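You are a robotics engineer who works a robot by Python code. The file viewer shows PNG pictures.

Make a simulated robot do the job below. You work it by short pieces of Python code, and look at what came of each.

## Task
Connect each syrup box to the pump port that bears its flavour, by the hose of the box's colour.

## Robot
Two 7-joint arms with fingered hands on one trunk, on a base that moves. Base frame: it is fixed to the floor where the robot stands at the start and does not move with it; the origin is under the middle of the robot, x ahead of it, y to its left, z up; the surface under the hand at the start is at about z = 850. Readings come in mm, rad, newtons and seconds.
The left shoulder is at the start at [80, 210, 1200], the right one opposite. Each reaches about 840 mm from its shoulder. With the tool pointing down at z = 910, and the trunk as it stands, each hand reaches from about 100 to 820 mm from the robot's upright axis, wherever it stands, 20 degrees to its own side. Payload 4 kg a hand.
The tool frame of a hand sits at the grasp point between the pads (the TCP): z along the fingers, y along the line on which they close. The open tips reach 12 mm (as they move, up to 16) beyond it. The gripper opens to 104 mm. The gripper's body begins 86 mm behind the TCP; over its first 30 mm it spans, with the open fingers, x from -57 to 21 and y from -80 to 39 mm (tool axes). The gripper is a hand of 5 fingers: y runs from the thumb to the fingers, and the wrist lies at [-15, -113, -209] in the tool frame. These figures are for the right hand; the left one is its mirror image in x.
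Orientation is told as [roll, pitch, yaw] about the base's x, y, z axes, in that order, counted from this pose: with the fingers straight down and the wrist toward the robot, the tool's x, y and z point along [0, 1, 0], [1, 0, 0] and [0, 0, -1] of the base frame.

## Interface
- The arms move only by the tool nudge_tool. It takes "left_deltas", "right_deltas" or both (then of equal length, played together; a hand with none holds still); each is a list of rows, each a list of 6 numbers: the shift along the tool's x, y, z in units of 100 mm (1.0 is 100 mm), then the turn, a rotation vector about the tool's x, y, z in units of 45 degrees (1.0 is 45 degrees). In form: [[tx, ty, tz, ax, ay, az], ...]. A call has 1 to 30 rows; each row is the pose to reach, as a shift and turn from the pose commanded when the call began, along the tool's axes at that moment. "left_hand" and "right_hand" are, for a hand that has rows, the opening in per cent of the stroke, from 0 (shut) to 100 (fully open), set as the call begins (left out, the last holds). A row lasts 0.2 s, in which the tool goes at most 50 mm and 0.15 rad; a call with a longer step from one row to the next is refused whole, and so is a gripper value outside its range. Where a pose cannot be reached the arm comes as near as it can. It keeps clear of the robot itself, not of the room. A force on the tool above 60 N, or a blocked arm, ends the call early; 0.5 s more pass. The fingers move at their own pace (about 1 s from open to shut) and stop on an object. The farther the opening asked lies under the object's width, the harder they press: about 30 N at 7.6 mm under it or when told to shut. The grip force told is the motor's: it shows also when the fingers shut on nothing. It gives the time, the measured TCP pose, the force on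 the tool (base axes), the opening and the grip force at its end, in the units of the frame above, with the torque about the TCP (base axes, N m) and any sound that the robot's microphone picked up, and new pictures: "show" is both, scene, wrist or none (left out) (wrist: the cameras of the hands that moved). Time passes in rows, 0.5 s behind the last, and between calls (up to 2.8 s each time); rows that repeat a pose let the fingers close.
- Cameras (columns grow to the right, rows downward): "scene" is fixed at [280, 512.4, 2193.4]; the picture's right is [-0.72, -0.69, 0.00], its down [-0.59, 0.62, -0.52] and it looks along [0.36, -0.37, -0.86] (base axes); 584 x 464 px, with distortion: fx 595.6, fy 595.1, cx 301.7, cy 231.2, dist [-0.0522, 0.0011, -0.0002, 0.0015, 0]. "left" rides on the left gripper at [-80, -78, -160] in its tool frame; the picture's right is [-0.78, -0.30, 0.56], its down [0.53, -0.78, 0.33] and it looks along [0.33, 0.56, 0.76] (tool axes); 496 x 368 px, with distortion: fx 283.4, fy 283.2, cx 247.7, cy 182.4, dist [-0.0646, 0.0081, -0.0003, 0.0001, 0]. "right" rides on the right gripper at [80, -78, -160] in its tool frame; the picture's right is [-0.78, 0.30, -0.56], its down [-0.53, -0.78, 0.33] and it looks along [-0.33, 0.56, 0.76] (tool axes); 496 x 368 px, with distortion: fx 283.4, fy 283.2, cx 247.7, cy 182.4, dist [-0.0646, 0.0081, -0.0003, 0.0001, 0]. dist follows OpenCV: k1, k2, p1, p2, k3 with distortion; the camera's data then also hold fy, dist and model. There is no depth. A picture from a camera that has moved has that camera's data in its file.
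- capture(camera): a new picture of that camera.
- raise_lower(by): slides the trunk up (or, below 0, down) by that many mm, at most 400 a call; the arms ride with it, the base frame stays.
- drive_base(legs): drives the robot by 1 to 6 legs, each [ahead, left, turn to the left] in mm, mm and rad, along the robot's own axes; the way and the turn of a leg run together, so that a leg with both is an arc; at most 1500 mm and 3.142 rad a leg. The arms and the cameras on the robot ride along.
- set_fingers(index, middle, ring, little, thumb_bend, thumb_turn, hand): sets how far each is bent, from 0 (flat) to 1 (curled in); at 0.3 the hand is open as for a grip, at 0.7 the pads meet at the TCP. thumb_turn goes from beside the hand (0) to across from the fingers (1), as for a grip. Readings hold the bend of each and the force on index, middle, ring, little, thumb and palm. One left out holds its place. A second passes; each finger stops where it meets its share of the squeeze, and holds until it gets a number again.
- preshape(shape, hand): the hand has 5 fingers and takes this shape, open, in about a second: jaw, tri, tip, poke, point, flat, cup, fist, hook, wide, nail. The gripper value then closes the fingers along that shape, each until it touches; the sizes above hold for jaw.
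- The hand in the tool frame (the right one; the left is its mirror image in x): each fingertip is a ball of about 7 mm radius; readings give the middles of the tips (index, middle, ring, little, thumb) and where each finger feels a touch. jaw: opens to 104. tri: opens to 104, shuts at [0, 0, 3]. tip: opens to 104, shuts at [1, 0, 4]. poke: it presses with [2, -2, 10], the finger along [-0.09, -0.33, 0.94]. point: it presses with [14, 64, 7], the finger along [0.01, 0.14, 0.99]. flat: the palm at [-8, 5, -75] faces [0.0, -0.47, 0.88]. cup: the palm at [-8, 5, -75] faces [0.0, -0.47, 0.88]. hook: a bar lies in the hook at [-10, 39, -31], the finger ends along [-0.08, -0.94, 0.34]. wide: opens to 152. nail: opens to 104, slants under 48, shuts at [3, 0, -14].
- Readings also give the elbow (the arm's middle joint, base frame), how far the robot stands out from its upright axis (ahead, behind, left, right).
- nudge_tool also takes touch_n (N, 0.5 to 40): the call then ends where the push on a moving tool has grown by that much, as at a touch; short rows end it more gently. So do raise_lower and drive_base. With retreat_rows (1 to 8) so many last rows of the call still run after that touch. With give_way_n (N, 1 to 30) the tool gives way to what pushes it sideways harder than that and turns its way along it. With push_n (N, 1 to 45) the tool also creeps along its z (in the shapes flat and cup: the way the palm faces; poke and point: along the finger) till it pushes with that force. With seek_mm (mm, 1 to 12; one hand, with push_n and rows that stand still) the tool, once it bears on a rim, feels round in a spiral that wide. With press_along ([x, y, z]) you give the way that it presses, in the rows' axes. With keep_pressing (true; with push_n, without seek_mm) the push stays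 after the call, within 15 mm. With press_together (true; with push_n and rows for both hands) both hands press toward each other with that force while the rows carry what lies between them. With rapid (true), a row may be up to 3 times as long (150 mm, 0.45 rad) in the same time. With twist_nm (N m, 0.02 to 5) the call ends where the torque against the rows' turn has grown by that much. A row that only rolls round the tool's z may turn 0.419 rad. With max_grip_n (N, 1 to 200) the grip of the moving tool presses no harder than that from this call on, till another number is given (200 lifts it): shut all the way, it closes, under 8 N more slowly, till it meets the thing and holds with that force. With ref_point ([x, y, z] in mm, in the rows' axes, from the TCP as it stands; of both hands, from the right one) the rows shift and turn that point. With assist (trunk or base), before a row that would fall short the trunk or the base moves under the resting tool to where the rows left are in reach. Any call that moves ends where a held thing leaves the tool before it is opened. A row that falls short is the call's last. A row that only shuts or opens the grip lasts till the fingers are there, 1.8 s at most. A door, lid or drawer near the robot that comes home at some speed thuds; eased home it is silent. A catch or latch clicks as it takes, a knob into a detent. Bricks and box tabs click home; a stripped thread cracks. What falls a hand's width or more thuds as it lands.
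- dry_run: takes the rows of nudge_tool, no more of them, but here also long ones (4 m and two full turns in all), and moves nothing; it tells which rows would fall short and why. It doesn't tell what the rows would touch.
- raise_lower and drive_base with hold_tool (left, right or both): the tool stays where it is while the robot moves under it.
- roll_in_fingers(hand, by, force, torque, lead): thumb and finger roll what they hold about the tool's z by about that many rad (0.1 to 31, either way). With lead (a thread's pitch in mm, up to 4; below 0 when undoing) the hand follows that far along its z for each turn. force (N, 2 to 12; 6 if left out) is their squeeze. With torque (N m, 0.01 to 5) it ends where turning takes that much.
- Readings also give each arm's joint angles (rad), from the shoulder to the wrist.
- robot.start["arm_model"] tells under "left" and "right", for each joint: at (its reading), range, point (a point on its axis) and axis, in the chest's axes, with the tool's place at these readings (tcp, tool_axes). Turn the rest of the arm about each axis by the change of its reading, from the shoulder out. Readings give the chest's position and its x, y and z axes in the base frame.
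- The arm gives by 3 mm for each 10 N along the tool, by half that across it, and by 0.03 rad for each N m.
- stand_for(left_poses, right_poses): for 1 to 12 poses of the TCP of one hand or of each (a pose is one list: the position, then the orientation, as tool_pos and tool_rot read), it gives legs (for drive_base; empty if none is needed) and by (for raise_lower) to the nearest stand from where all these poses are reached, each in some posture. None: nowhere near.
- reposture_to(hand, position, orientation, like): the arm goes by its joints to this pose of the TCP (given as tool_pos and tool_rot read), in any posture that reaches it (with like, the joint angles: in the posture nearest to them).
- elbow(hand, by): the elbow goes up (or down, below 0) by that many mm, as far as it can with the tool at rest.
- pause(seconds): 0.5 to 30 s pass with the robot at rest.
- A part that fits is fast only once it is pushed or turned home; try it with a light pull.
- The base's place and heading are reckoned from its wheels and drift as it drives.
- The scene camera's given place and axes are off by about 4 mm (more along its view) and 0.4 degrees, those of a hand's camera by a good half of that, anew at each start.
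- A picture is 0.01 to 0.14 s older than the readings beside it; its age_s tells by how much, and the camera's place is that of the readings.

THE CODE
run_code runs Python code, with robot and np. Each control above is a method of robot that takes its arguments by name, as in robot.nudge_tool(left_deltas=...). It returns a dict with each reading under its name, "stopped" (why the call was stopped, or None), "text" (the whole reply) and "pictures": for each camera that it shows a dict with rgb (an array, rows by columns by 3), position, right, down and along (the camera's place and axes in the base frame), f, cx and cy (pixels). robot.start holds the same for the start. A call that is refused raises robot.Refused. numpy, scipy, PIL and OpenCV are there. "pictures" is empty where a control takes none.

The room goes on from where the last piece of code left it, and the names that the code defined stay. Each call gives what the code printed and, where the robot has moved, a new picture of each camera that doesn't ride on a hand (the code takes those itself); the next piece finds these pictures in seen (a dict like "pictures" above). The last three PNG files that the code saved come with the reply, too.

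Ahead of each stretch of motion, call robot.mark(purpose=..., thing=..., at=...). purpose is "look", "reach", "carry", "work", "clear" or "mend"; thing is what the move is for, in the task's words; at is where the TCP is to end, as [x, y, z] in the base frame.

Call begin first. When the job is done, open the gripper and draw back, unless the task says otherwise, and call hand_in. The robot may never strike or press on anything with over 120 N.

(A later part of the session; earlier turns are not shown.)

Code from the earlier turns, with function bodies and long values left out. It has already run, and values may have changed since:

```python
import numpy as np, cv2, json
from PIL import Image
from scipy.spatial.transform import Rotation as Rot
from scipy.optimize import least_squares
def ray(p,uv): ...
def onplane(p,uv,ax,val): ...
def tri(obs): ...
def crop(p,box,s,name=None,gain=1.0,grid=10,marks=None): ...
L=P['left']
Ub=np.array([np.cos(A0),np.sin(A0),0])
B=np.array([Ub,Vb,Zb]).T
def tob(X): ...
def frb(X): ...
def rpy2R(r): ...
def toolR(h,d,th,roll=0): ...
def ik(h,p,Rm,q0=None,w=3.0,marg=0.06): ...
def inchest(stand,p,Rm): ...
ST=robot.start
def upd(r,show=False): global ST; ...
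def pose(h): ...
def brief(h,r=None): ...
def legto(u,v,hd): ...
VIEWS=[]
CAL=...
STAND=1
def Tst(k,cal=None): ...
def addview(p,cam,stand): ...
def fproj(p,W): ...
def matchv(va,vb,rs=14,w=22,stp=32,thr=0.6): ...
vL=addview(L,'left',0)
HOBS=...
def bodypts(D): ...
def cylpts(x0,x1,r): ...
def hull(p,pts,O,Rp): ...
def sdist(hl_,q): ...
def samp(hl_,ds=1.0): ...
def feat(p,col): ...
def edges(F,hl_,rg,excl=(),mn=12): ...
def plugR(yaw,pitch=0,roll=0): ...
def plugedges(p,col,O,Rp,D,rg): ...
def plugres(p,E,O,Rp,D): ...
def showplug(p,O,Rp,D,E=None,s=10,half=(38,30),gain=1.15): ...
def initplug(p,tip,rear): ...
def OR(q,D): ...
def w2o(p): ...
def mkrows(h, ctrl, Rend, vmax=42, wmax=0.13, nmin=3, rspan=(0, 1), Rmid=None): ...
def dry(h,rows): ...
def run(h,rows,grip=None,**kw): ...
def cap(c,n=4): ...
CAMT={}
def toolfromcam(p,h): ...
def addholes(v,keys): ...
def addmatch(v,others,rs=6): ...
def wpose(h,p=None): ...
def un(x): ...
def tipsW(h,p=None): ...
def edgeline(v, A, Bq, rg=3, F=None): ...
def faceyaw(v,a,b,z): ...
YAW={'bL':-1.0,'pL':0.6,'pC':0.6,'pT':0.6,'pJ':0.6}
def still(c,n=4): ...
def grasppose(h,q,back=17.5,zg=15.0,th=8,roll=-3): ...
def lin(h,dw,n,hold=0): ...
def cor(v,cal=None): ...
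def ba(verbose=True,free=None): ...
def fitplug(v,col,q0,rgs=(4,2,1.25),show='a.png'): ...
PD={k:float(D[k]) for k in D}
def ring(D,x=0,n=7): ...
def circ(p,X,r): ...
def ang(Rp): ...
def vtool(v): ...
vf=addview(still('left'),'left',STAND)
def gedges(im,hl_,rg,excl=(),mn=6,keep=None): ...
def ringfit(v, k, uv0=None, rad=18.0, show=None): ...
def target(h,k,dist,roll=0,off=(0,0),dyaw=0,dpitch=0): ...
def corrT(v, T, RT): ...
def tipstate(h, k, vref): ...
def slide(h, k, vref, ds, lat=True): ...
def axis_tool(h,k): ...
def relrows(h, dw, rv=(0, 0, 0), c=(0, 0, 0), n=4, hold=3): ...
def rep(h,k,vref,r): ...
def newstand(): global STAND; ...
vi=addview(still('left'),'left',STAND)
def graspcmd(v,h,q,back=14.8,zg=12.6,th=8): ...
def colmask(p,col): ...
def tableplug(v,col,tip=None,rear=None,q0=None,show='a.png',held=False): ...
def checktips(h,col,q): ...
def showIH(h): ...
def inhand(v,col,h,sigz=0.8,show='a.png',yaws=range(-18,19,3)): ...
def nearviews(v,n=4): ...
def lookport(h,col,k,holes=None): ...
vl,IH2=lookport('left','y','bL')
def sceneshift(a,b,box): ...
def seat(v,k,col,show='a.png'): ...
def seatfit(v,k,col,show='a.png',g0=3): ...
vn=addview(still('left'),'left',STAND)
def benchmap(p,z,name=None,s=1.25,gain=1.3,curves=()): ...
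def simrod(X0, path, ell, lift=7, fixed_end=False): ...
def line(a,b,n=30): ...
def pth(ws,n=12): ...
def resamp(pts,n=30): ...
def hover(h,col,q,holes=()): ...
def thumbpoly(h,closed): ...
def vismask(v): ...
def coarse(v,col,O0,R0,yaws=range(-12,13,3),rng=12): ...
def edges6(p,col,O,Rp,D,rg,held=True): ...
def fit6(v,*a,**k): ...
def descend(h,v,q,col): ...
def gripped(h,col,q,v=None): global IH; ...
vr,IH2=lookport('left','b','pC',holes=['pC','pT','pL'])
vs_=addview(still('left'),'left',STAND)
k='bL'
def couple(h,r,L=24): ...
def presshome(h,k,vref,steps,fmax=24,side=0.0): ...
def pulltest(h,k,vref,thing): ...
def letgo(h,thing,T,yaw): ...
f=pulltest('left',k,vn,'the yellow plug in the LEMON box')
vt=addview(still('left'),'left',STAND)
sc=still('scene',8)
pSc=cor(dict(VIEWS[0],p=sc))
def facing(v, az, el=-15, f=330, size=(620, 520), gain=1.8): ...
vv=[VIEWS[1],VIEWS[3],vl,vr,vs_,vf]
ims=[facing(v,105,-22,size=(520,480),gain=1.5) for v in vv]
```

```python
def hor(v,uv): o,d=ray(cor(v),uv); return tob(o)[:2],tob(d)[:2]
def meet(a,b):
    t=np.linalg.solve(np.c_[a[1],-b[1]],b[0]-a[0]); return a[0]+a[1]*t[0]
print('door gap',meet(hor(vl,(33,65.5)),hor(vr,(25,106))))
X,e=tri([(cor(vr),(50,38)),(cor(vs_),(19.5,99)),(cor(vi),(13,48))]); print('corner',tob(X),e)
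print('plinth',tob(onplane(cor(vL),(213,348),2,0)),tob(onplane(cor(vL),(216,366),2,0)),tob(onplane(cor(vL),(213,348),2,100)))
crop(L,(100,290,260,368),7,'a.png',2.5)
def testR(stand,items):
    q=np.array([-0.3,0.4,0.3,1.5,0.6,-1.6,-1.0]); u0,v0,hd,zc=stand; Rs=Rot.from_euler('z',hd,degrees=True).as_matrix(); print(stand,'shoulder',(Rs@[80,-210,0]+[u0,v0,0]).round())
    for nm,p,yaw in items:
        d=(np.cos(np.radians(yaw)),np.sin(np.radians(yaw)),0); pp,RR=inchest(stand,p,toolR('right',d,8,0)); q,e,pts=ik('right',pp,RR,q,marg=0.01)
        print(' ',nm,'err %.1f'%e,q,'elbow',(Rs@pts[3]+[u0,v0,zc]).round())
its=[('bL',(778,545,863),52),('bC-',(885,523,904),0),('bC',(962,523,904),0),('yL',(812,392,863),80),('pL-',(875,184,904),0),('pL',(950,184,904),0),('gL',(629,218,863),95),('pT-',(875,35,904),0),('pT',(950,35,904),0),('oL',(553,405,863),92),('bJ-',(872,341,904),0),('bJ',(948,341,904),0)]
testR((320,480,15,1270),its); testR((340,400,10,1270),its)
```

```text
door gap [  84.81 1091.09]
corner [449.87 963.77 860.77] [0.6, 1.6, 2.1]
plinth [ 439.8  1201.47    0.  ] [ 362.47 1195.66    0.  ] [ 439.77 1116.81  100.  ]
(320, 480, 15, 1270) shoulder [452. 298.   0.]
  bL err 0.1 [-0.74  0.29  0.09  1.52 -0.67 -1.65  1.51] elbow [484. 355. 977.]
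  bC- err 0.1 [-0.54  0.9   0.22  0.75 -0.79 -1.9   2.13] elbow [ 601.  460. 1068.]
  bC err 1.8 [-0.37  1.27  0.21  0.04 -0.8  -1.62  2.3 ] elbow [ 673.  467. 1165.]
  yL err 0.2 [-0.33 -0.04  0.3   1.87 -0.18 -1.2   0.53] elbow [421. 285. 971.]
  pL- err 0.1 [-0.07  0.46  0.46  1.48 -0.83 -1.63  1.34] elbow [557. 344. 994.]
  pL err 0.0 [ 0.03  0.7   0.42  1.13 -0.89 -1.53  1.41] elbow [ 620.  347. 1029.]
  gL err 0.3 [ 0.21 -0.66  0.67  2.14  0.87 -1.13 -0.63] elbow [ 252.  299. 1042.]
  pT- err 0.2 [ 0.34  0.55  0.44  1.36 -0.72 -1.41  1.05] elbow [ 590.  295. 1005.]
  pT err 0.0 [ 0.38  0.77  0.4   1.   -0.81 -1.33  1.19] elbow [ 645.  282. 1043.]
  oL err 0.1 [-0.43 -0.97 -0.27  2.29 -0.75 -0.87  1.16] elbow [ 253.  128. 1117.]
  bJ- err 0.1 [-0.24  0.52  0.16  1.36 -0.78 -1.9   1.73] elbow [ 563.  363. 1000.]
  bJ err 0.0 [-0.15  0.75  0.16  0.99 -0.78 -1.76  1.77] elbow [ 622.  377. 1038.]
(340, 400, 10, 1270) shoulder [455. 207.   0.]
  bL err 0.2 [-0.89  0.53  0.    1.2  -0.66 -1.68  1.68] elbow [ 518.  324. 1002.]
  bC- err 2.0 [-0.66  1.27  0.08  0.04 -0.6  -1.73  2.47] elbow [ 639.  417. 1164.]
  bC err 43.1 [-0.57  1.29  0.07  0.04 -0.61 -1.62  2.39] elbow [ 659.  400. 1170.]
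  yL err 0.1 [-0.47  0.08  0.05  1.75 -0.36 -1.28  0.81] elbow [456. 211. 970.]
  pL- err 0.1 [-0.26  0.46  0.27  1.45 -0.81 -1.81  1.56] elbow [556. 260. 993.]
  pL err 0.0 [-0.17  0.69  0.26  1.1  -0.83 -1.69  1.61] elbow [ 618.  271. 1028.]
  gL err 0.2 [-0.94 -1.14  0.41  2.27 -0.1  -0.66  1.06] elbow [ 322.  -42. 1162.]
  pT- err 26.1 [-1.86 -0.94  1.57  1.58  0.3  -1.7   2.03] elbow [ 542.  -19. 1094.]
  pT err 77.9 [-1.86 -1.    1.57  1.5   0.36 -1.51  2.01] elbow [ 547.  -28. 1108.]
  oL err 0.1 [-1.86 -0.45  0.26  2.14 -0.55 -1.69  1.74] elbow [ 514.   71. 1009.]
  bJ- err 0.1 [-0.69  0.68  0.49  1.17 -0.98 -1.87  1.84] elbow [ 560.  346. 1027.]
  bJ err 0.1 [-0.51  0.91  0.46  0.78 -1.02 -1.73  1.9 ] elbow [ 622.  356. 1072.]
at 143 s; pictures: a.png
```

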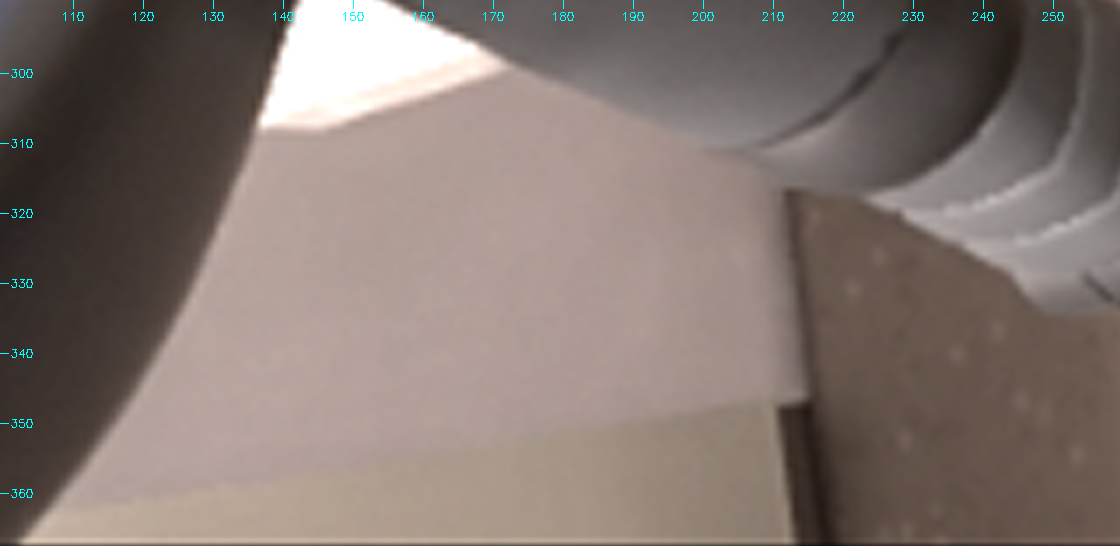

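```python
def robotframe(p,yaw=0,pitch=0):
    x,y,a=ST['robot x, y, heading']; Rs=Rot.from_euler('z',a).as_matrix(); Rz,t=Tst(STAND)
    return Rz@(Rs@np.array(p,float)+[x,y,0])+t, Rz@Rs@rpy2R([0,np.radians(pitch),np.radians(yaw)])
T,RT=robotframe([500,200,1110],0,-8); tp,Rt=wpose('left'); print(tob(T))
rows=mkrows('left',[(tp+T)/2+frb([-20,0,20]),T],RT); dry('left',rows)
robot.mark(purpose='clear',thing='left hand up from the hoses',at=w2o(T).round().tolist())
run('left',rows)
robot.mark(purpose='reach',thing='left plug of the brown hose',at=w2o(frb([778,545,863])).round().tolist())
upd(robot.preshape(shape='tri',hand='right'))
lg=legto(290,470,29); print(lg)
r=upd(robot.drive_base(legs=[lg])); newstand(); brief('right'); print(r['robot x, y, heading'],tob(np.r_[r['robot x, y, heading'][:2],0]),r['stands out'])
```

```text
[ 892.97  -75.62 1110.  ]
13 rows; dry: every row is in reach
left fingertips at the last pose, as now bent (base frame): [[895.0, -235.0, 1107.0], [900.0, -220.0, 1107.0], [871.0, -190.0, 1162.0], [873.0, -179.0, 1169.0], [851.0, -209.0, 1102.0]]
left t 145.8 pos [ 873.3 -216.8 1108.9] bench [ 896.6   -75.95 1108.9 ] rot [0.003, -0.137, -0.381] F [-0.49 -0.08 -0.1 ] gap 36.1 grip 0.1
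   q [-0.436, 0.747, 0.536, 2.033, -0.279, -1.873, -0.328] elbow [ 631.41  -97.16 1040.  ] ff [0.0, 0.0, 0.0, 0.1, 0.0, 0.0]
   tips [[-7.9, 24.0, 3.9], [7.9, 23.3, 4.1], [25.4, -6.6, -54.8], [35.7, -8.0, -62.5], [0.7, -26.3, 3.6]]
   MSG ["left joints allow a turn about the tool's z of: [3.665, -3.491]"]
[15.859322053548166, 648.201660867119, 0.7283205211468716]
right t 150.3 pos [ 918.   328.7 1117.4] bench [ 854.46  469.75 1117.4 ] rot [0.001, 0.002, 0.353] F [ 0.32 -1.37 -0.8 ] gap 101.9 grip 0.2
   q [0.456, 0.836, -0.288, 1.88, 0.36, -2.007, 0.082] elbow [ 665.68  314.24 1057.8 ] ff [0.0, 0.1, 0.0, 0.0, 0.0, 0.0]
   tips [[7.8, 57.5, 2.3], [-8.9, 58.8, 4.4], [-24.6, -7.2, -55.5], [-37.8, -9.4, -62.0], [-0.1, -59.8, 2.4]]
[351.0, 402.4, 0.356] [282.94 452.85   0.  ] [582.0, 270.0, 293.0, 367.0]
at 150 s; pictures: scene
```

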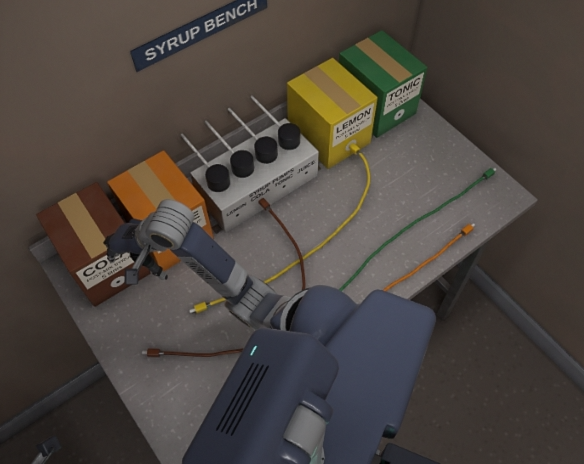

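```python
vu=addview(still('right'),'right',STAND); p=cor(vu)
crop(vu['p'],(0,0,496,368),3,'b.png',1.2,grid=50,marks=[fproj(p,CAL['H'][k]) for k in ('bC','bJ','pL')])
crop(still('left'),(0,0,496,368),2,'a.png',1.5,grid=50)
```

```text
at 150 s; pictures: b.png, a.png
```

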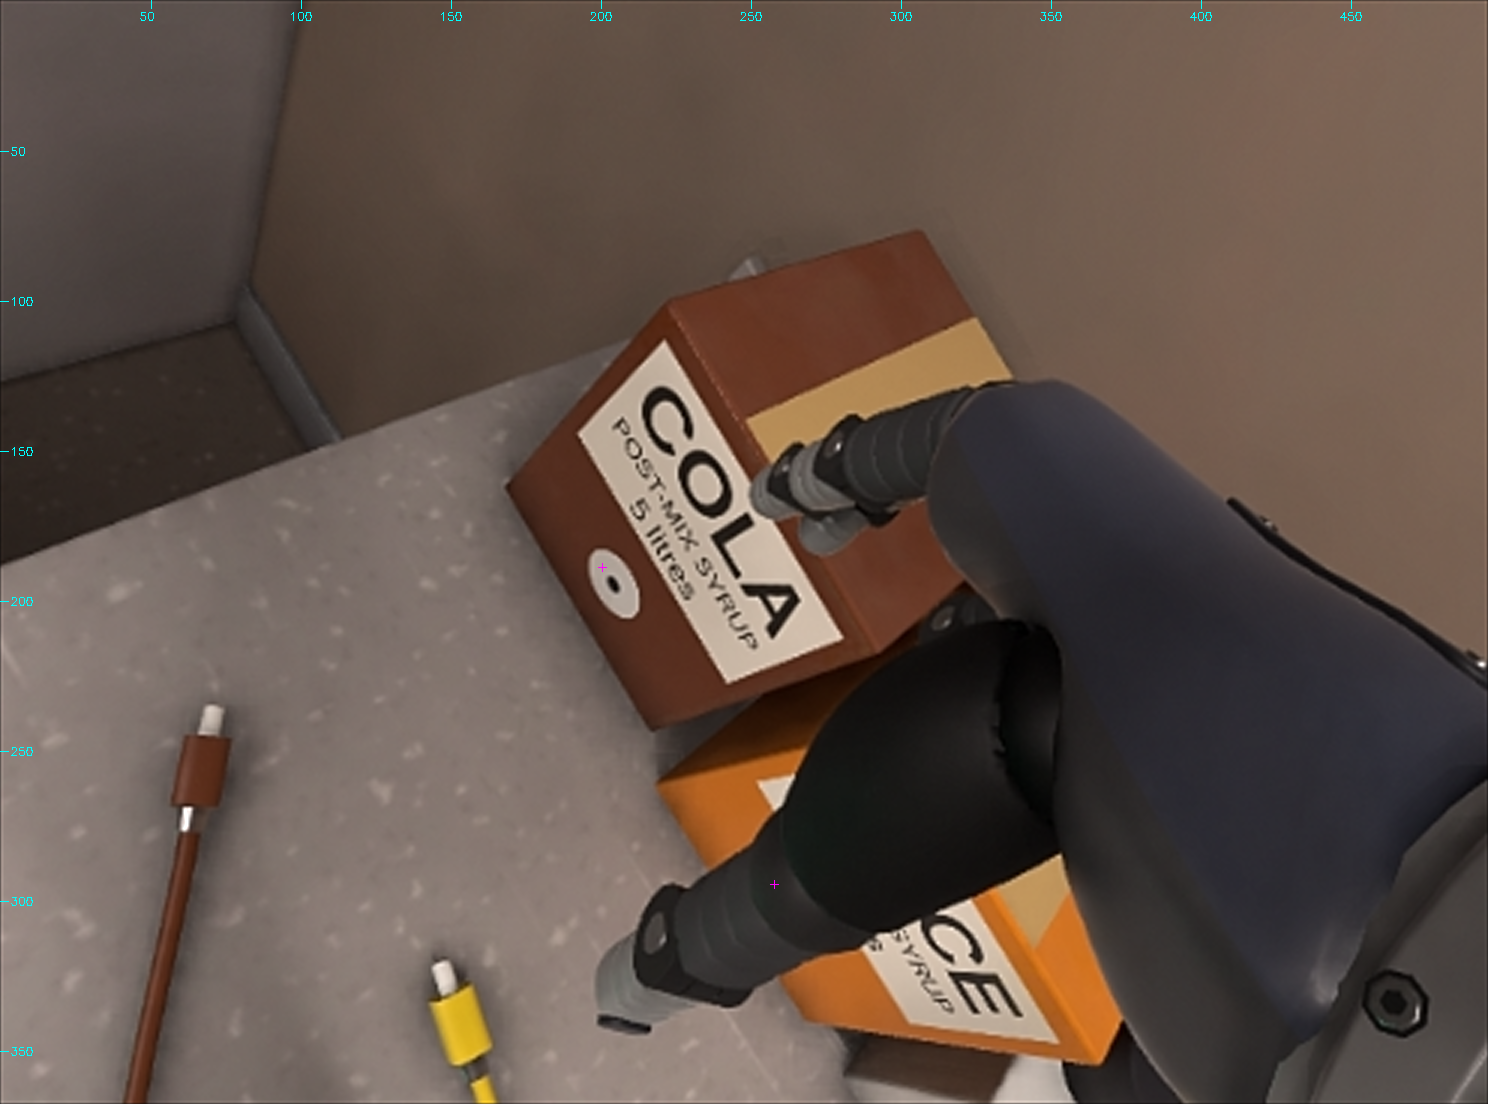

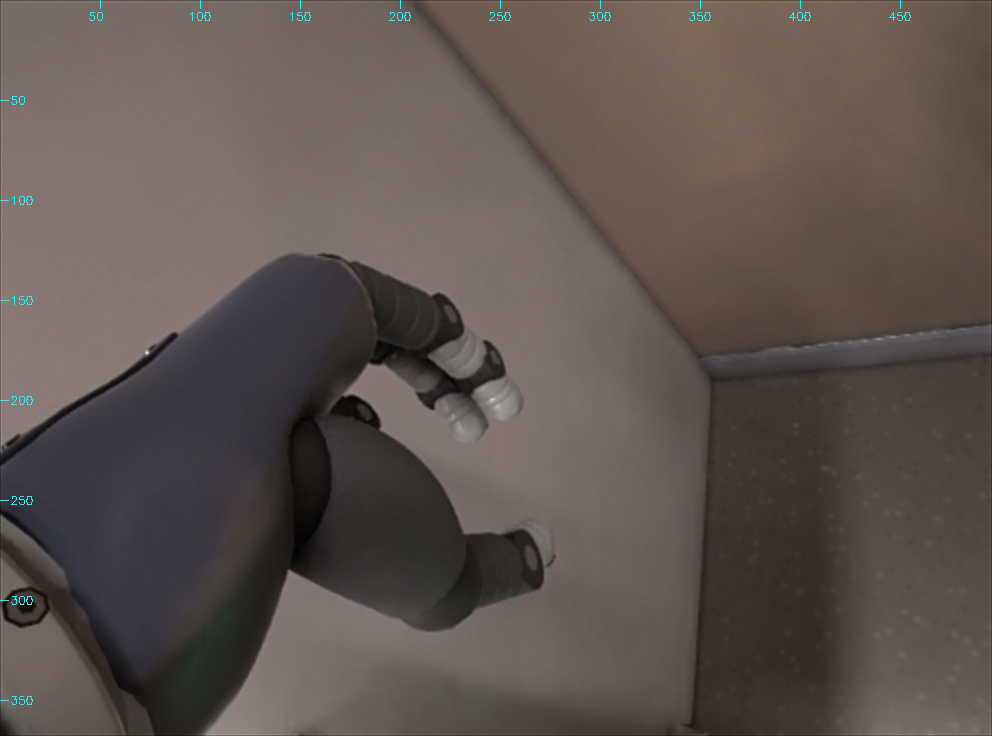

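```python
HOBS.append((vu['i'],'bC',ringfit(vu,'bC',(203.9,194.3),rad=4.6))); ba(False)
addmatch(vu,[0,1,vr['i'],vs_['i']],rs=10); ba()
qb=tableplug(vu,'b',(71,235),(62,277),show='a.png'); qy=tableplug(vu,'y',(146.5,320),(159,359),show='b.png')
print('cola yaw',faceyaw(vu,(168.5,162),(217,243),CAL['zt']+2))
CAMT['right']=(np.array([79.6,-78.2,-160.2]),CAMT['right'][1])
IH=(np.array([14.5,0,6.]),toolR('right',(1,0,0),8,0).T)
T,RT=target('right','bC',-24,0); g,Rg=graspcmd(vu,'right',qb); print(tob(T),tob(g))
r1=mkrows('right',[g+[0,0,100],g],Rg); dry('right',r1)
dry('right',mkrows('right',[g+[0,0,50],T-60*Ub,T],RT))
```

```text
ring r 4.29 res 0.02
match [(19, 25, 99, 0.35), (18, 25, 98, 0.39), (17, 25, 63, 0.52), (14, 25, 71, 0.42), (0, 26, 24, 0.24), (1, 26, 15, 0.25), (23, 26, 24, 0.28), (24, 26, 29, 0.17)]
holes [(17, 'bL', 0.16), (20, 'pJ', 0.07), (23, 'pC', 0.04), (23, 'pT', 0.02), (23, 'pL', 0.15), (24, 'pL', 0.36), (24, 'pT', 0.11), (26, 'bC', 0.02)]
scene [-1.81  1.18  1.29 -0.58 -0.28 -7.94]
left [-0.2   0.6   3.32 -3.29  7.12  0.2 ]
right [-4.45  1.62  1.44 -3.73 -1.21 -1.64]
zt 851.0537554584929
drift [-0.79 -0.45 15.93] dv {22: [0.0, 1.0, -0.3, -0.1, 1.3, 2.1], 23: [-1.0, -0.8, 0.1, -0.5, 1.0, -2.6], 24: [0.0, -1.5, -0.9, -0.7, 1.2, 0.6], 25: [-0.1, -0.7, -1.3, 0.9, -0.4, -0.0], 26: [0.0, -0.0, -0.9, -1.7, -0.2, 0.4]}
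{'bC': [969.2, 523.6, 900.7], 'bJ': [954.5, 341.8, 900.7], 'bL': [960.5, -195.7, 900.8], 'bT': [965.7, -380.0, 900.8], 'pL': [956.1, 184.6, 900.7], 'pC': [956.9, 110.1, 900.7], 'pT': [957.8, 35.6, 900.8], 'pJ': [958.7, -38.9, 900.8]}
fit6 d [-0.01 -0.14  0.08  0.54  0.12 -0.04] +- [0.3  0.17 0.69 0.65 1.37 1.46] n [56, 25, 0] res 0.21
plug [787.01 553.61  52.37] z 9.1 [ 0.12 -0.04]
fit6 d [ 0.15  0.44 -0.17  1.19  0.01 -1.15] +- [0.42 0.22 0.69 0.74 1.46 1.31] n [52, 22, 2] res 0.17
plug [814.38 406.16  77.04] z 8.8 [ 0.01 -1.15]
cola yaw (np.float64(-0.4420697084579868), np.float64(969.7823344252985), np.float64(523.1046101686335))
[964.61 523.71 904.63] [777.86 542.12 864.46]
12 rows; dry: every row is in reach
right fingertips at the last pose, as now bent (base frame): [[898.0, 368.0, 864.0], [887.0, 356.0, 861.0], [824.0, 389.0, 917.0], [813.0, 382.0, 922.0], [813.0, 450.0, 864.0]]
19 rows; dry: every row is in reach
right fingertips at the last pose, as now bent (base frame): [[1031.0, 296.0, 905.0], [1014.0, 299.0, 901.0], [1003.0, 369.0, 957.0], [991.0, 372.0, 963.0], [1046.0, 414.0, 904.0]]
at 150 s; pictures: scene, a.png, b.png
```

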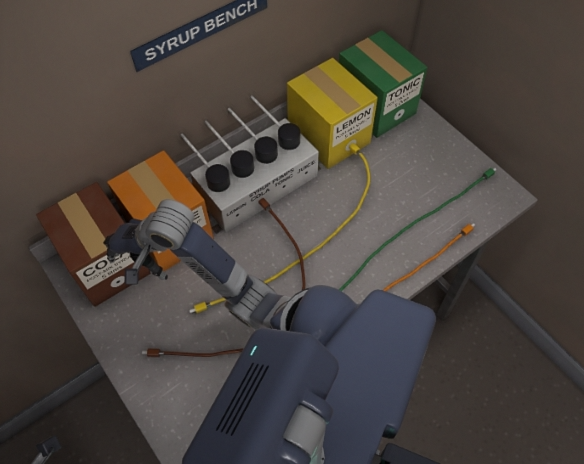

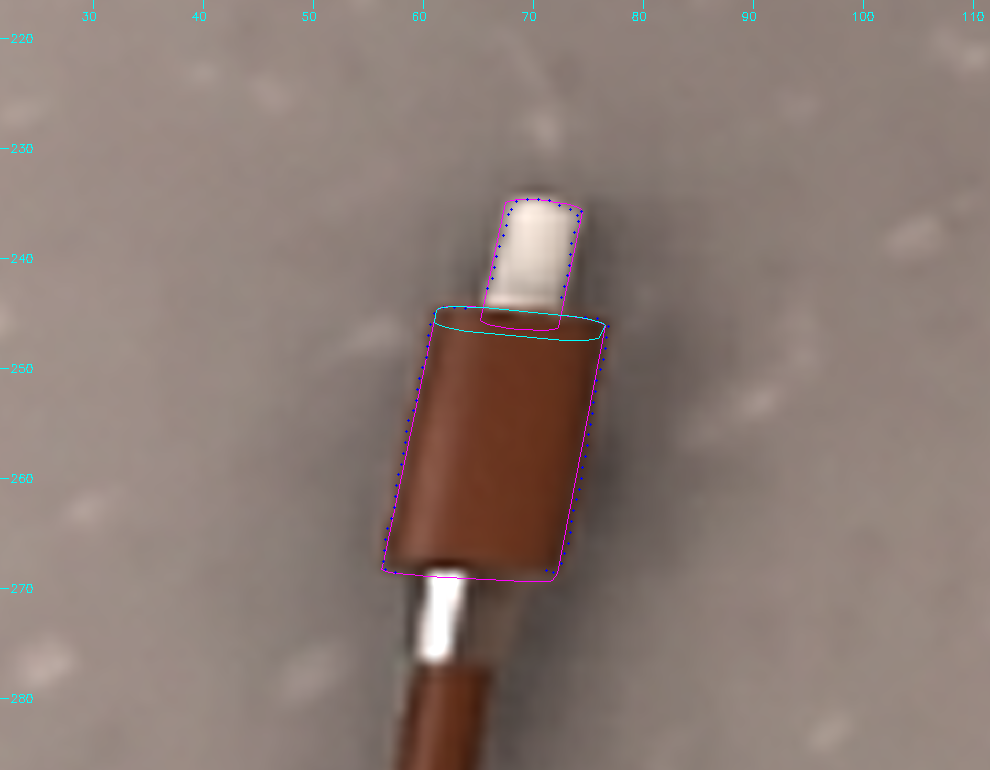

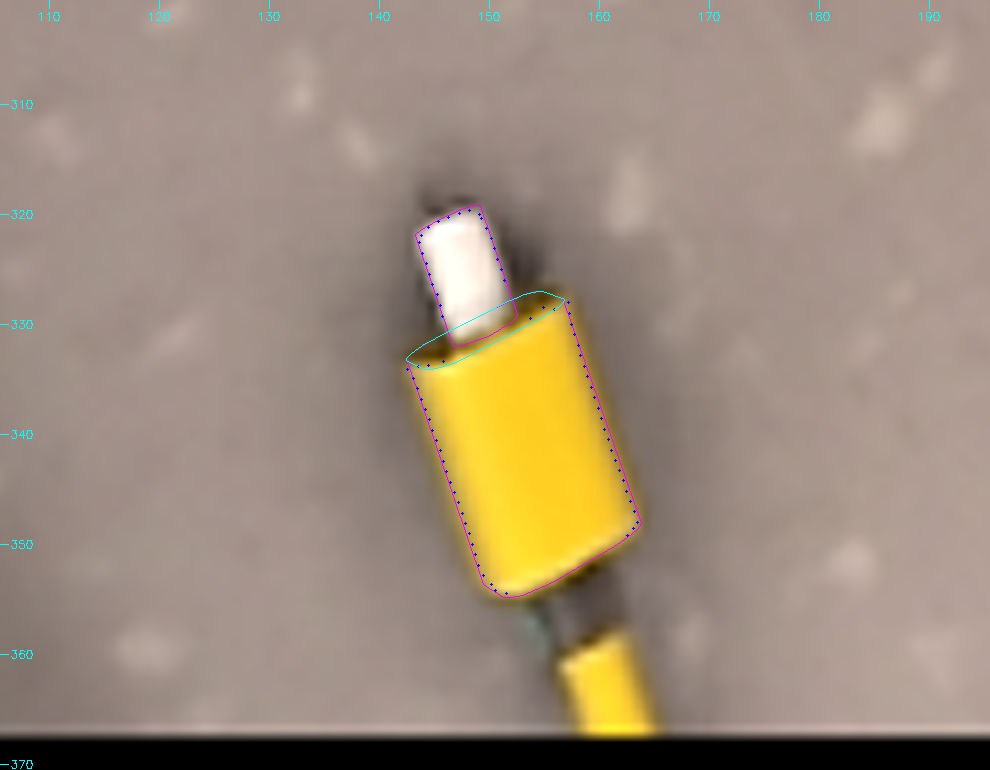

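```python
YAW['bC']=-0.6
robot.mark(purpose='reach',thing='left plug of the brown hose',at=w2o(g).round().tolist())
rows=mkrows('right',[g+frb([10,-20,150]),g+[0,0,32]],Rg); dry('right',rows); r=run('right',rows,grip=34)
```

```text
12 rows; dry: every row is in reach
right fingertips at the last pose, as now bent (base frame): [[898.0, 368.0, 896.0], [887.0, 356.0, 893.0], [824.0, 389.0, 949.0], [814.0, 382.0, 954.0], [813.0, 450.0, 896.0]]
right t 153.7 pos [853.9 405.2 899.1] bench [779.07 535.15 899.1 ] rot [0.141, -0.003, -0.832] F [-0.44  0.23  0.7 ] gap 36.6 grip 0.1
   q [0.024, 0.295, -0.51, 1.681, -0.538, -1.827, 1.538] elbow [519.14 335.73 979.6 ] ff [0.0, 0.1, 0.0, 0.0, 0.0, 0.1]
   tips [[8.9, 24.6, 4.0], [-9.1, 23.9, 2.3], [-25.0, -6.8, -56.3], [-37.8, -9.4, -62.0], [0.8, -24.7, 3.3]]
   MSG ["right joints allow a turn about the tool's z of: [0.349, -5.061]"]
at 154 s; pictures: scene
```

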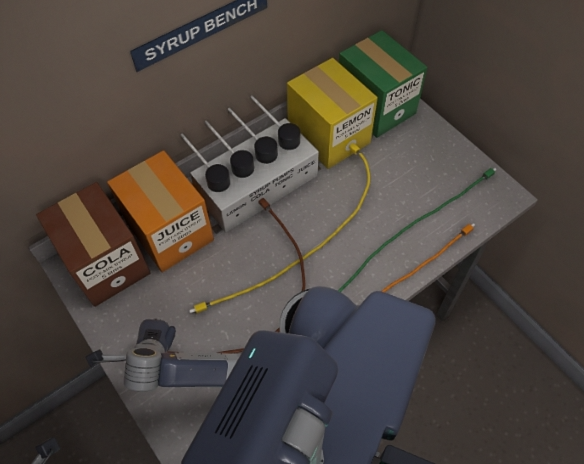

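```python
vv_,qb=hover('right','b',qb,holes=['bC']); print(CAL['right'],CAL['drift'][STAND])
def tipoverlay(v,name='c.png'):
    h=v['cam']; p=cor(v); x0=205 if h=='left' else 190; o=crop(p,(x0,175,x0+100,295),9,gain=1.6); tp,Rt=vtool(v)
    for X in (np.array(ST[h+'_fingertips'])@Rt.T+tp)[[0,1,4]]:
        uv=fproj(p,X); print(uv); cv2.circle(o,tuple(((uv-[x0,175])*9+4).astype(int).tolist()),int(9*7*p['f']/((X-p['position'])@p['along'])),(255,0,255),1)
    Image.fromarray(o).save(name)
tipoverlay(vv_)
```

```text
ring r 4.68 res 0.03
dv [-0.51 -0.76 -0.41  0.73 -0.17  0.34]
fit6 d [-0. -0.  0.  0.  0.  0.] +- [0.24 0.36 0.65 1.   1.25 1.41] n [76, 38, 9] res 0.41
plug [787.16 554.4   52.37] z 9.0 [0. 0.]
[-3.4   0.95  2.51 -3.22 -2.18 -2.11] [-2.58 -1.77 17.18]
[244.79 197.9 ]
[264.91 210.68]
[231.65 267.02]
at 154 s; pictures: b.png, a.png, c.png
```

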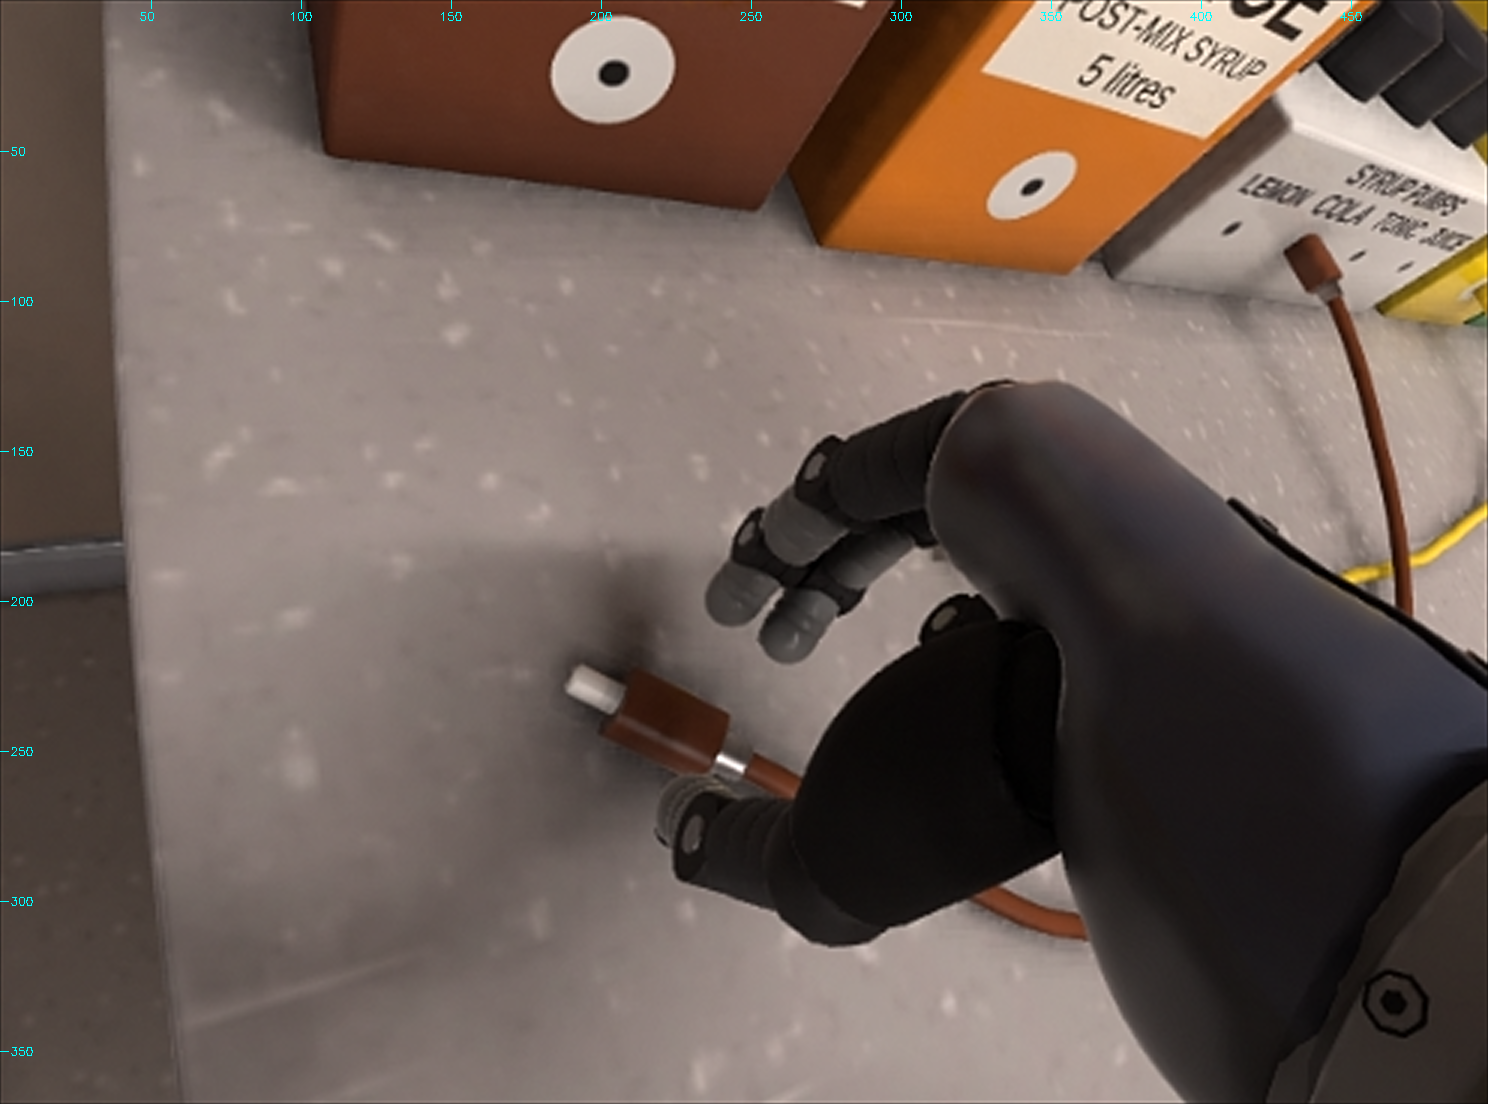

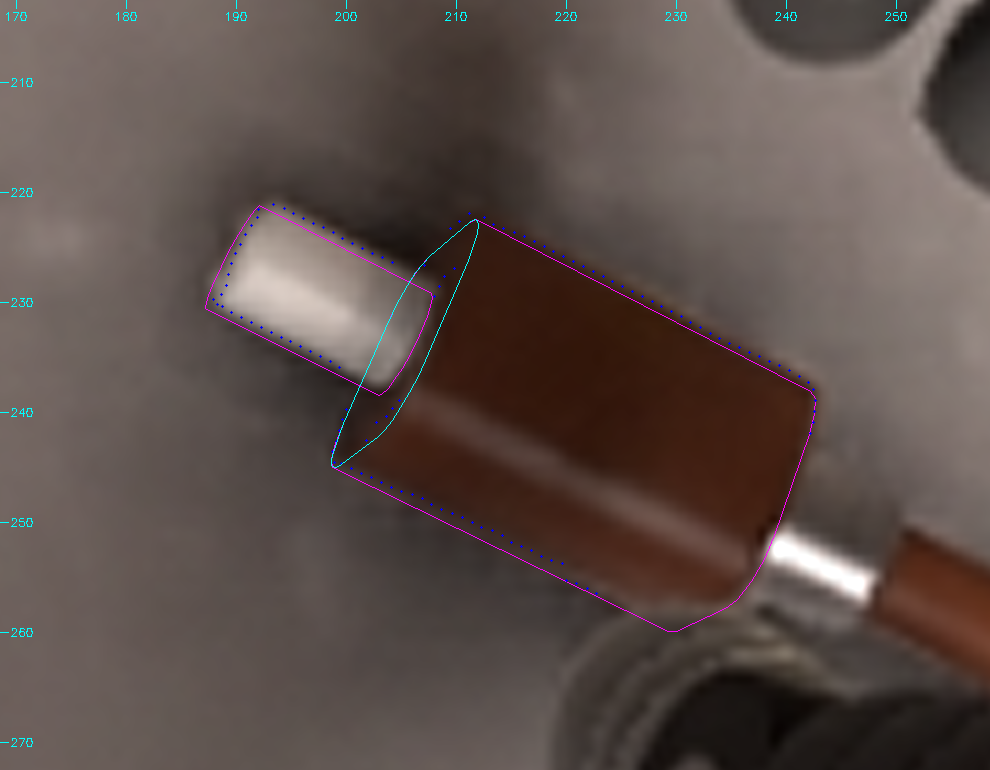

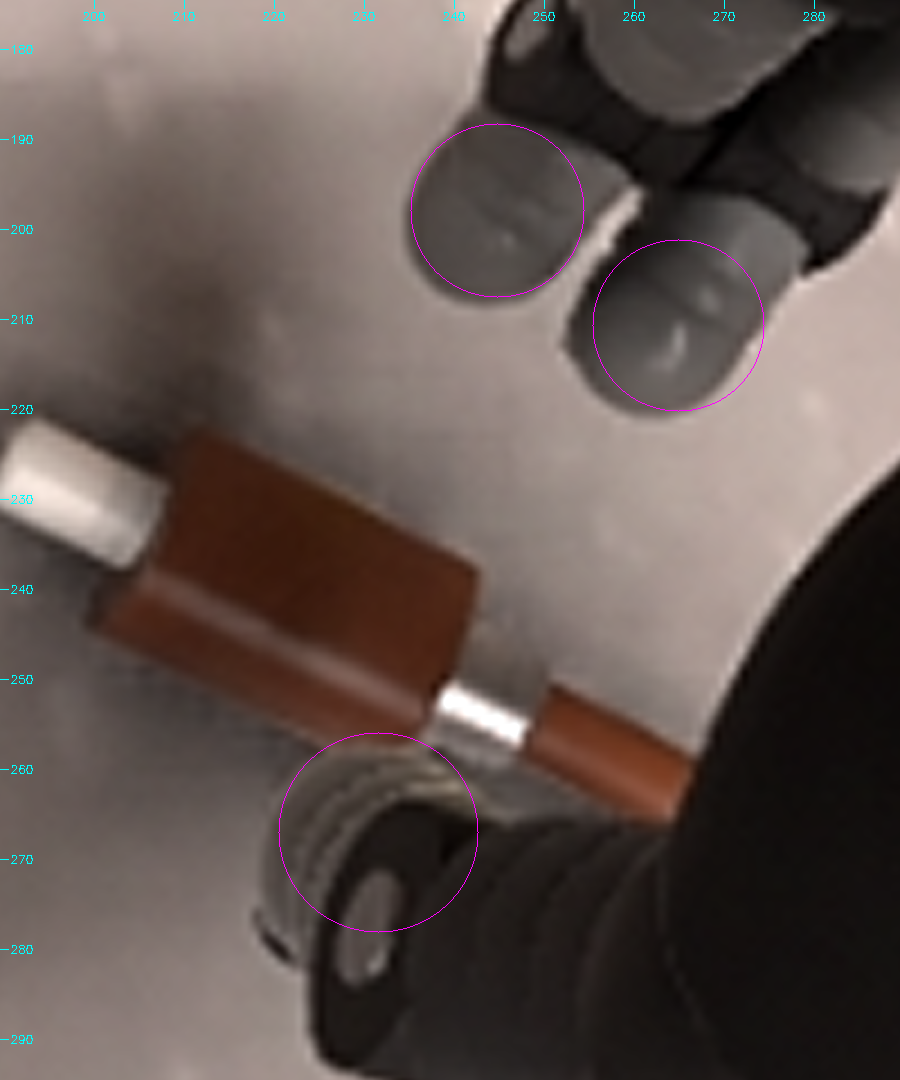

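```python
_ls=least_squares
def _f6(v,col,O0,R0,sig=(3,3,1.5,8,4,4),rgs=(4,2.5,1.5,1.25),show='a.png',held=True,init=None,extra=None):
    p=cor(v); sig=np.array(sig,float); x=np.zeros(6) if init is None else np.array(init,float)
    def ps(x): return O0+R0@x[:3],R0@Rot.from_euler('ZYX',x[3:],degrees=True).as_matrix()
    for rg in rgs:
        E=edges6(p,col,*ps(x),PD,rg,held)
        def f(y):
            x=y-1.; O,Rp=ps(x); r=np.r_[plugres(p,E,O,Rp,PD),sdist(hull(p,ring(PD),O,Rp),E[2])]; c=max(0.3,rg/4)
            r=np.sign(r)*np.sqrt(np.log1p((r/c)**2))*c/0.7
            return np.r_[r,x/sig,[] if extra is None else extra(O,Rp)]
        s=least_squares(f,x+1.); x=s.x-1.
    O,Rp=ps(x); print('fit6 d',x,'n',[len(e) for e in E],'res',(0.7*np.median(abs(s.fun))).round(2))
    if show:
        o=showplug(p,O,Rp,PD,(np.r_[E[0],E[2]],E[1]),s=9,half=(45,35),gain=1.5); c=fproj(p,O-8*Rp[:,0]); b0=np.array([int(c[0]-45),int(c[1]-35)])
        cv2.polylines(o,[((hull(p,ring(PD),O,Rp)-b0)*9+4).round().astype(np.int32)],True,(0,255,255),1); Image.fromarray(o).save(show)
    return O,Rp
def mirrorcal():
    t,Rl=CAMT['left']; c=CAL['left']; tl=t+Rl@c[:3]; Rl=Rl@Rot.from_rotvec(c[3:]/1000).as_matrix(); Mx=np.diag([-1,1,1.])
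    tr=Mx@tl; Rr=Mx@Rl@Mx; c=CAL['right']; Rn=Rr@Rot.from_rotvec(-c[3:]/1000).as_matrix(); new=(tr-Rn@c[:3],Rn)
    print('right cam in tool',new[0],'turn',Rot.from_matrix(new[1]@CAMT['right'][1].T).as_rotvec()*1000); CAMT['right']=new
for kk in ('bJ','pL'): HOBS.append((vv_['i'],kk,ringfit(vv_,kk,rad=4.6)))
ba(False); print(CAL['right'],CAL['drift'][STAND]); mirrorcal(); tipoverlay(vv_)
qb=tableplug(vv_,'b',q0=qb)
print('cola',faceyaw(vv_,(109,51.5),(253,70),CAL['zt']+1),'juice',faceyaw(vv_,(273,82),(357,91),CAL['zt']+1))
print(tob(wpose('right')[0]),tob(Tst(STAND)[0]@pose('right')[0]+Tst(STAND)[1]))
```

```text
ring r 4.52 res 0.04
ring r 4.58 res 0.03
[-3.4   0.95  2.52 -3.18 -2.19 -2.12] [-2.6  -1.76 17.17]
right cam in tool [  77.5   -77.03 -160.5 ] turn [1.75 1.99 0.45]
[242.45 197.54]
[262.76 210.38]
[228.89 267.05]
fit6 d [ 0.12 -0.67 -0.2  -0.29  0.54 -0.77] n [77, 39, 10] res 0.12
plug [787.76 554.09  52.08] z 8.8 [ 0.54 -0.77]
cola (np.float64(-0.5117148116663468), np.float64(970.8738844810711), np.float64(522.985649695786)) juice (np.float64(0.6166562091286173), np.float64(955.9994881830293), np.float64(339.8622064138186))
[775.75 543.11 899.11] [775.29 541.51 899.1 ]
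at 154 s; pictures: c.png, a.png
```

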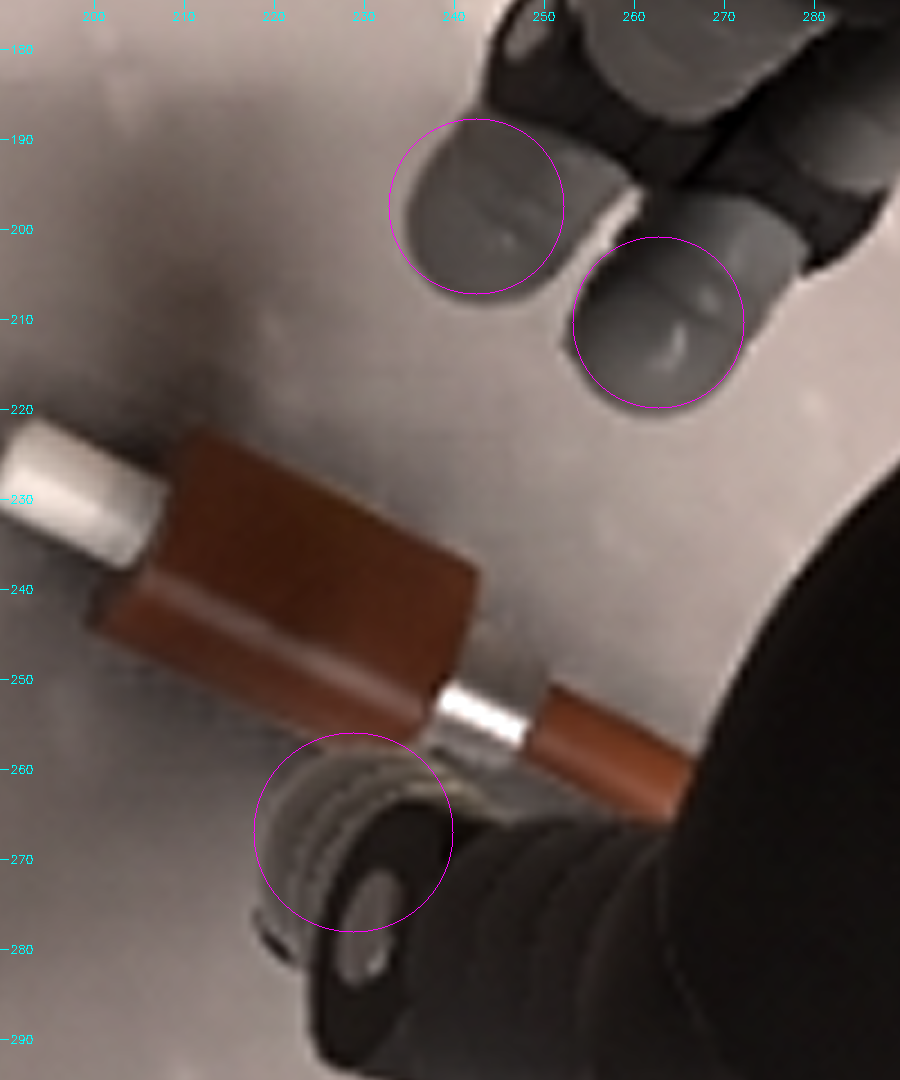

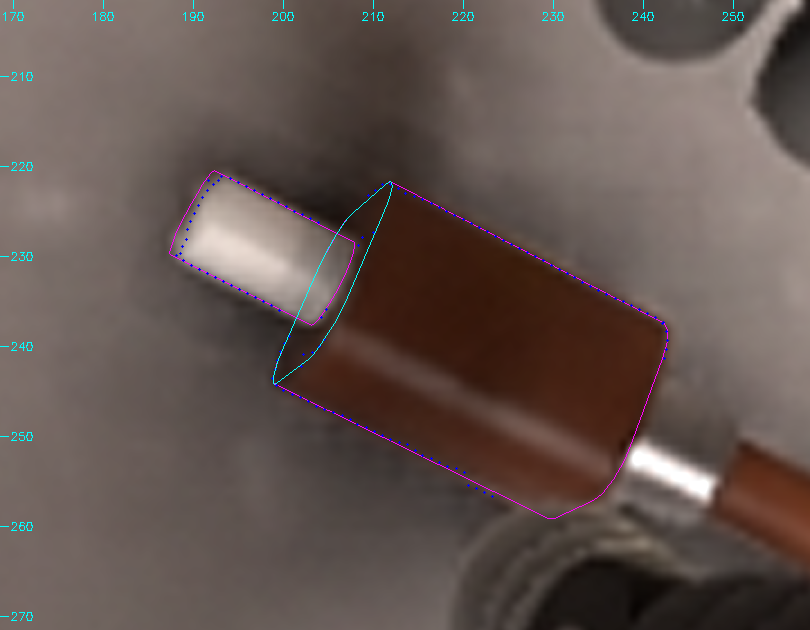

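```python
YAW['bJ']=0.7
def descend(h,v,q,col):
    g,Rg=graspcmd(v,h,q,back=15.4,zg=12.7)
    r=run(h,mkrows(h,[g+[0,0,22],g+[0,0,10],g],Rg,vmax=12,wmax=0.1,rspan=(0,0.6)),grip=30); print(r.get(h+'_touch'),'err',tob(wpose(h)[0]-g))
def checktips(h,col,q):
    v=addview(still(h),h,STAND); addmatch(v,nearviews(v,3),rs=6); ba(False); q2=tableplug(v,col,q0=q,show='a.png'); O,Rp=OR(q2,PD); tp,Rt=vtool(v)
    print('tips in plug frame',((np.array(ST[h+'_fingertips'])[[0,1,4]]@Rt.T+tp-O)@Rp).round(1).tolist(),'tcp',((tp-O)@Rp).round(1)); return v,q2,(tp-O)@Rp
descend('right',vv_,qb,'b')
vw,qb,rel=checktips('right','b',qb)
```

```text
right t 154.9 pos [855.8 404.9 864.1] bench [780.99 535.16 864.1 ] rot [0.141, 0.003, -0.832] F [-0.39  1.15  1.1 ] gap 30.4 grip 0.1
   q [0.031, 0.253, -0.503, 1.604, -0.538, -1.724, 1.587] elbow [511.51 327.72 974.5 ] ff [0.0, 0.6, 0.1, 0.1, 0.1, 0.1]
   tips [[8.8, 22.2, 4.2], [-9.0, 22.2, 3.9], [-25.0, -6.8, -56.3], [-37.8, -9.4, -62.0], [-0.2, -23.4, 3.1]]
   MSG ["right joints allow a turn about the tool's z of: [0.524, -4.887]"]
[None, [-13.3, 21.4, 11.8], None, None, None] err [-1.16  1.24  0.13]
fit6 d [0.08 0.17 0.34 0.2  0.09 1.52] n [92, 44, 23] res 0.16
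plug [787.68 554.26  52.28] z 9.3 [0.09 1.52]
tips in plug frame [[-6.0, -20.8, 1.2], [-23.7, -20.8, -0.9], [-15.1, 24.8, 1.2]] tcp [-15.3   1.4   4.2]
at 155 s; pictures: scene, a.png
```

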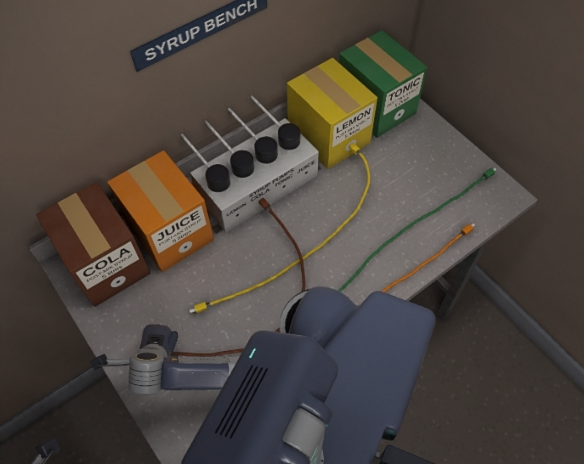

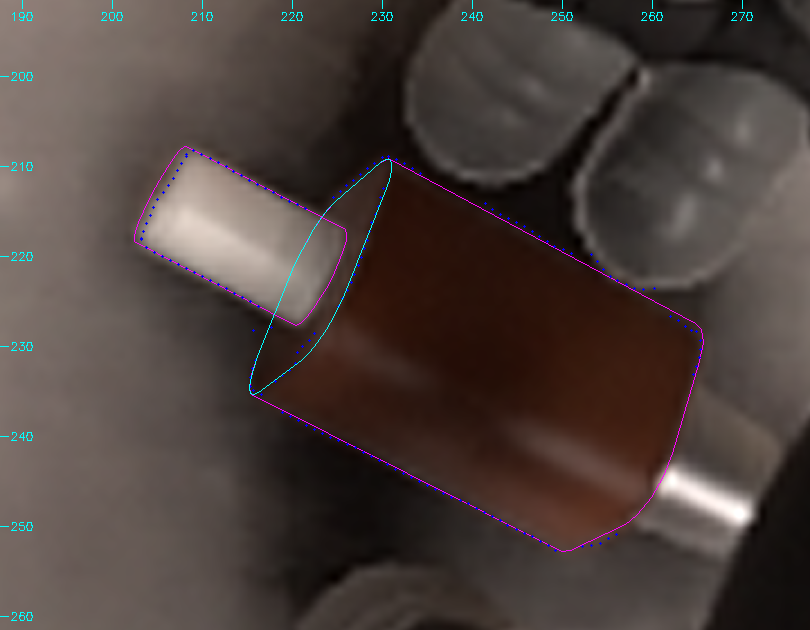

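```python
r=run('right',lin('right',[0,0,0.3],1,hold=6),grip=10.5); print(r.get('right_touch'))
```

```text
right t 157.4 pos [855.7 405.1 864. ] bench [780.86 535.34 864.  ] rot [0.143, 0.003, -0.832] F [-0.33 -0.46 -0.9 ] gap 14.6 grip 15.9
   q [0.03, 0.253, -0.503, 1.606, -0.538, -1.724, 1.587] elbow [511.51 327.72 974.5 ] ff [7.9, 5.4, 0.0, 0.0, 13.4, 0.1]
   tips [[7.7, 13.5, 4.2], [-9.0, 14.9, 2.6], [-24.5, -5.7, -66.0], [-36.9, -5.1, -70.0], [0.6, -13.4, 3.1]]
   MSG ["right joints allow a turn about the tool's z of: [0.524, -4.887]"]
[[8.0, 8.9, 3.4], [-8.8, 9.5, 3.2], None, None, [-0.1, -8.5, 3.2]]
at 157 s; pictures: scene
```

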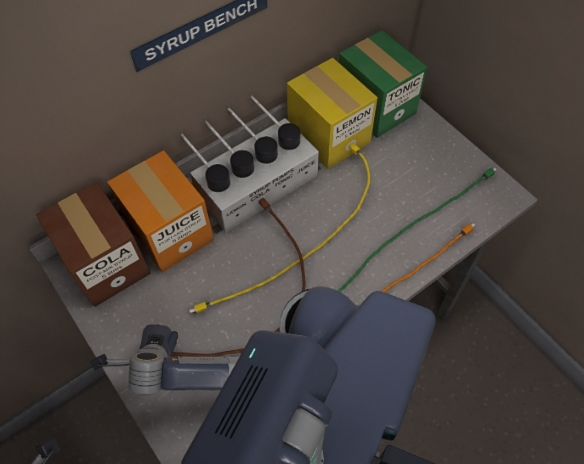

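```python
vx=gripped('right','b',qb)
tp,Rt=wpose('right')
T,RT=corrT(vx,*target('right','bC',-23,0)); dry('right',mkrows('right',[tp+[0,0,60],T-90*Ub,T],RT,rspan=(0.1,0.7)))
```

```text
dv [-0.14 -0.6   0.03  1.03 -0.23 -0.28]
fit6 d [-0.62  1.46  0.1   2.01 -0.03  0.15] n [75, 40, 25] res 0.15
in hand: front [13.82  0.33  6.08] yaw to thumb 2.0 lean 7.8
touch in plug [[-6.4, -8.4, 1.9], [-23.1, -8.4, -0.2], [-13.9, 9.3, 1.0]]
12 rows; dry: every row is in reach
right fingertips at the last pose, as now bent (base frame): [[1043.0, 337.0, 901.0], [1026.0, 340.0, 900.0], [1005.0, 365.0, 966.0], [993.0, 368.0, 969.0], [1041.0, 365.0, 901.0]]
at 157 s; pictures: scene, a.png
```

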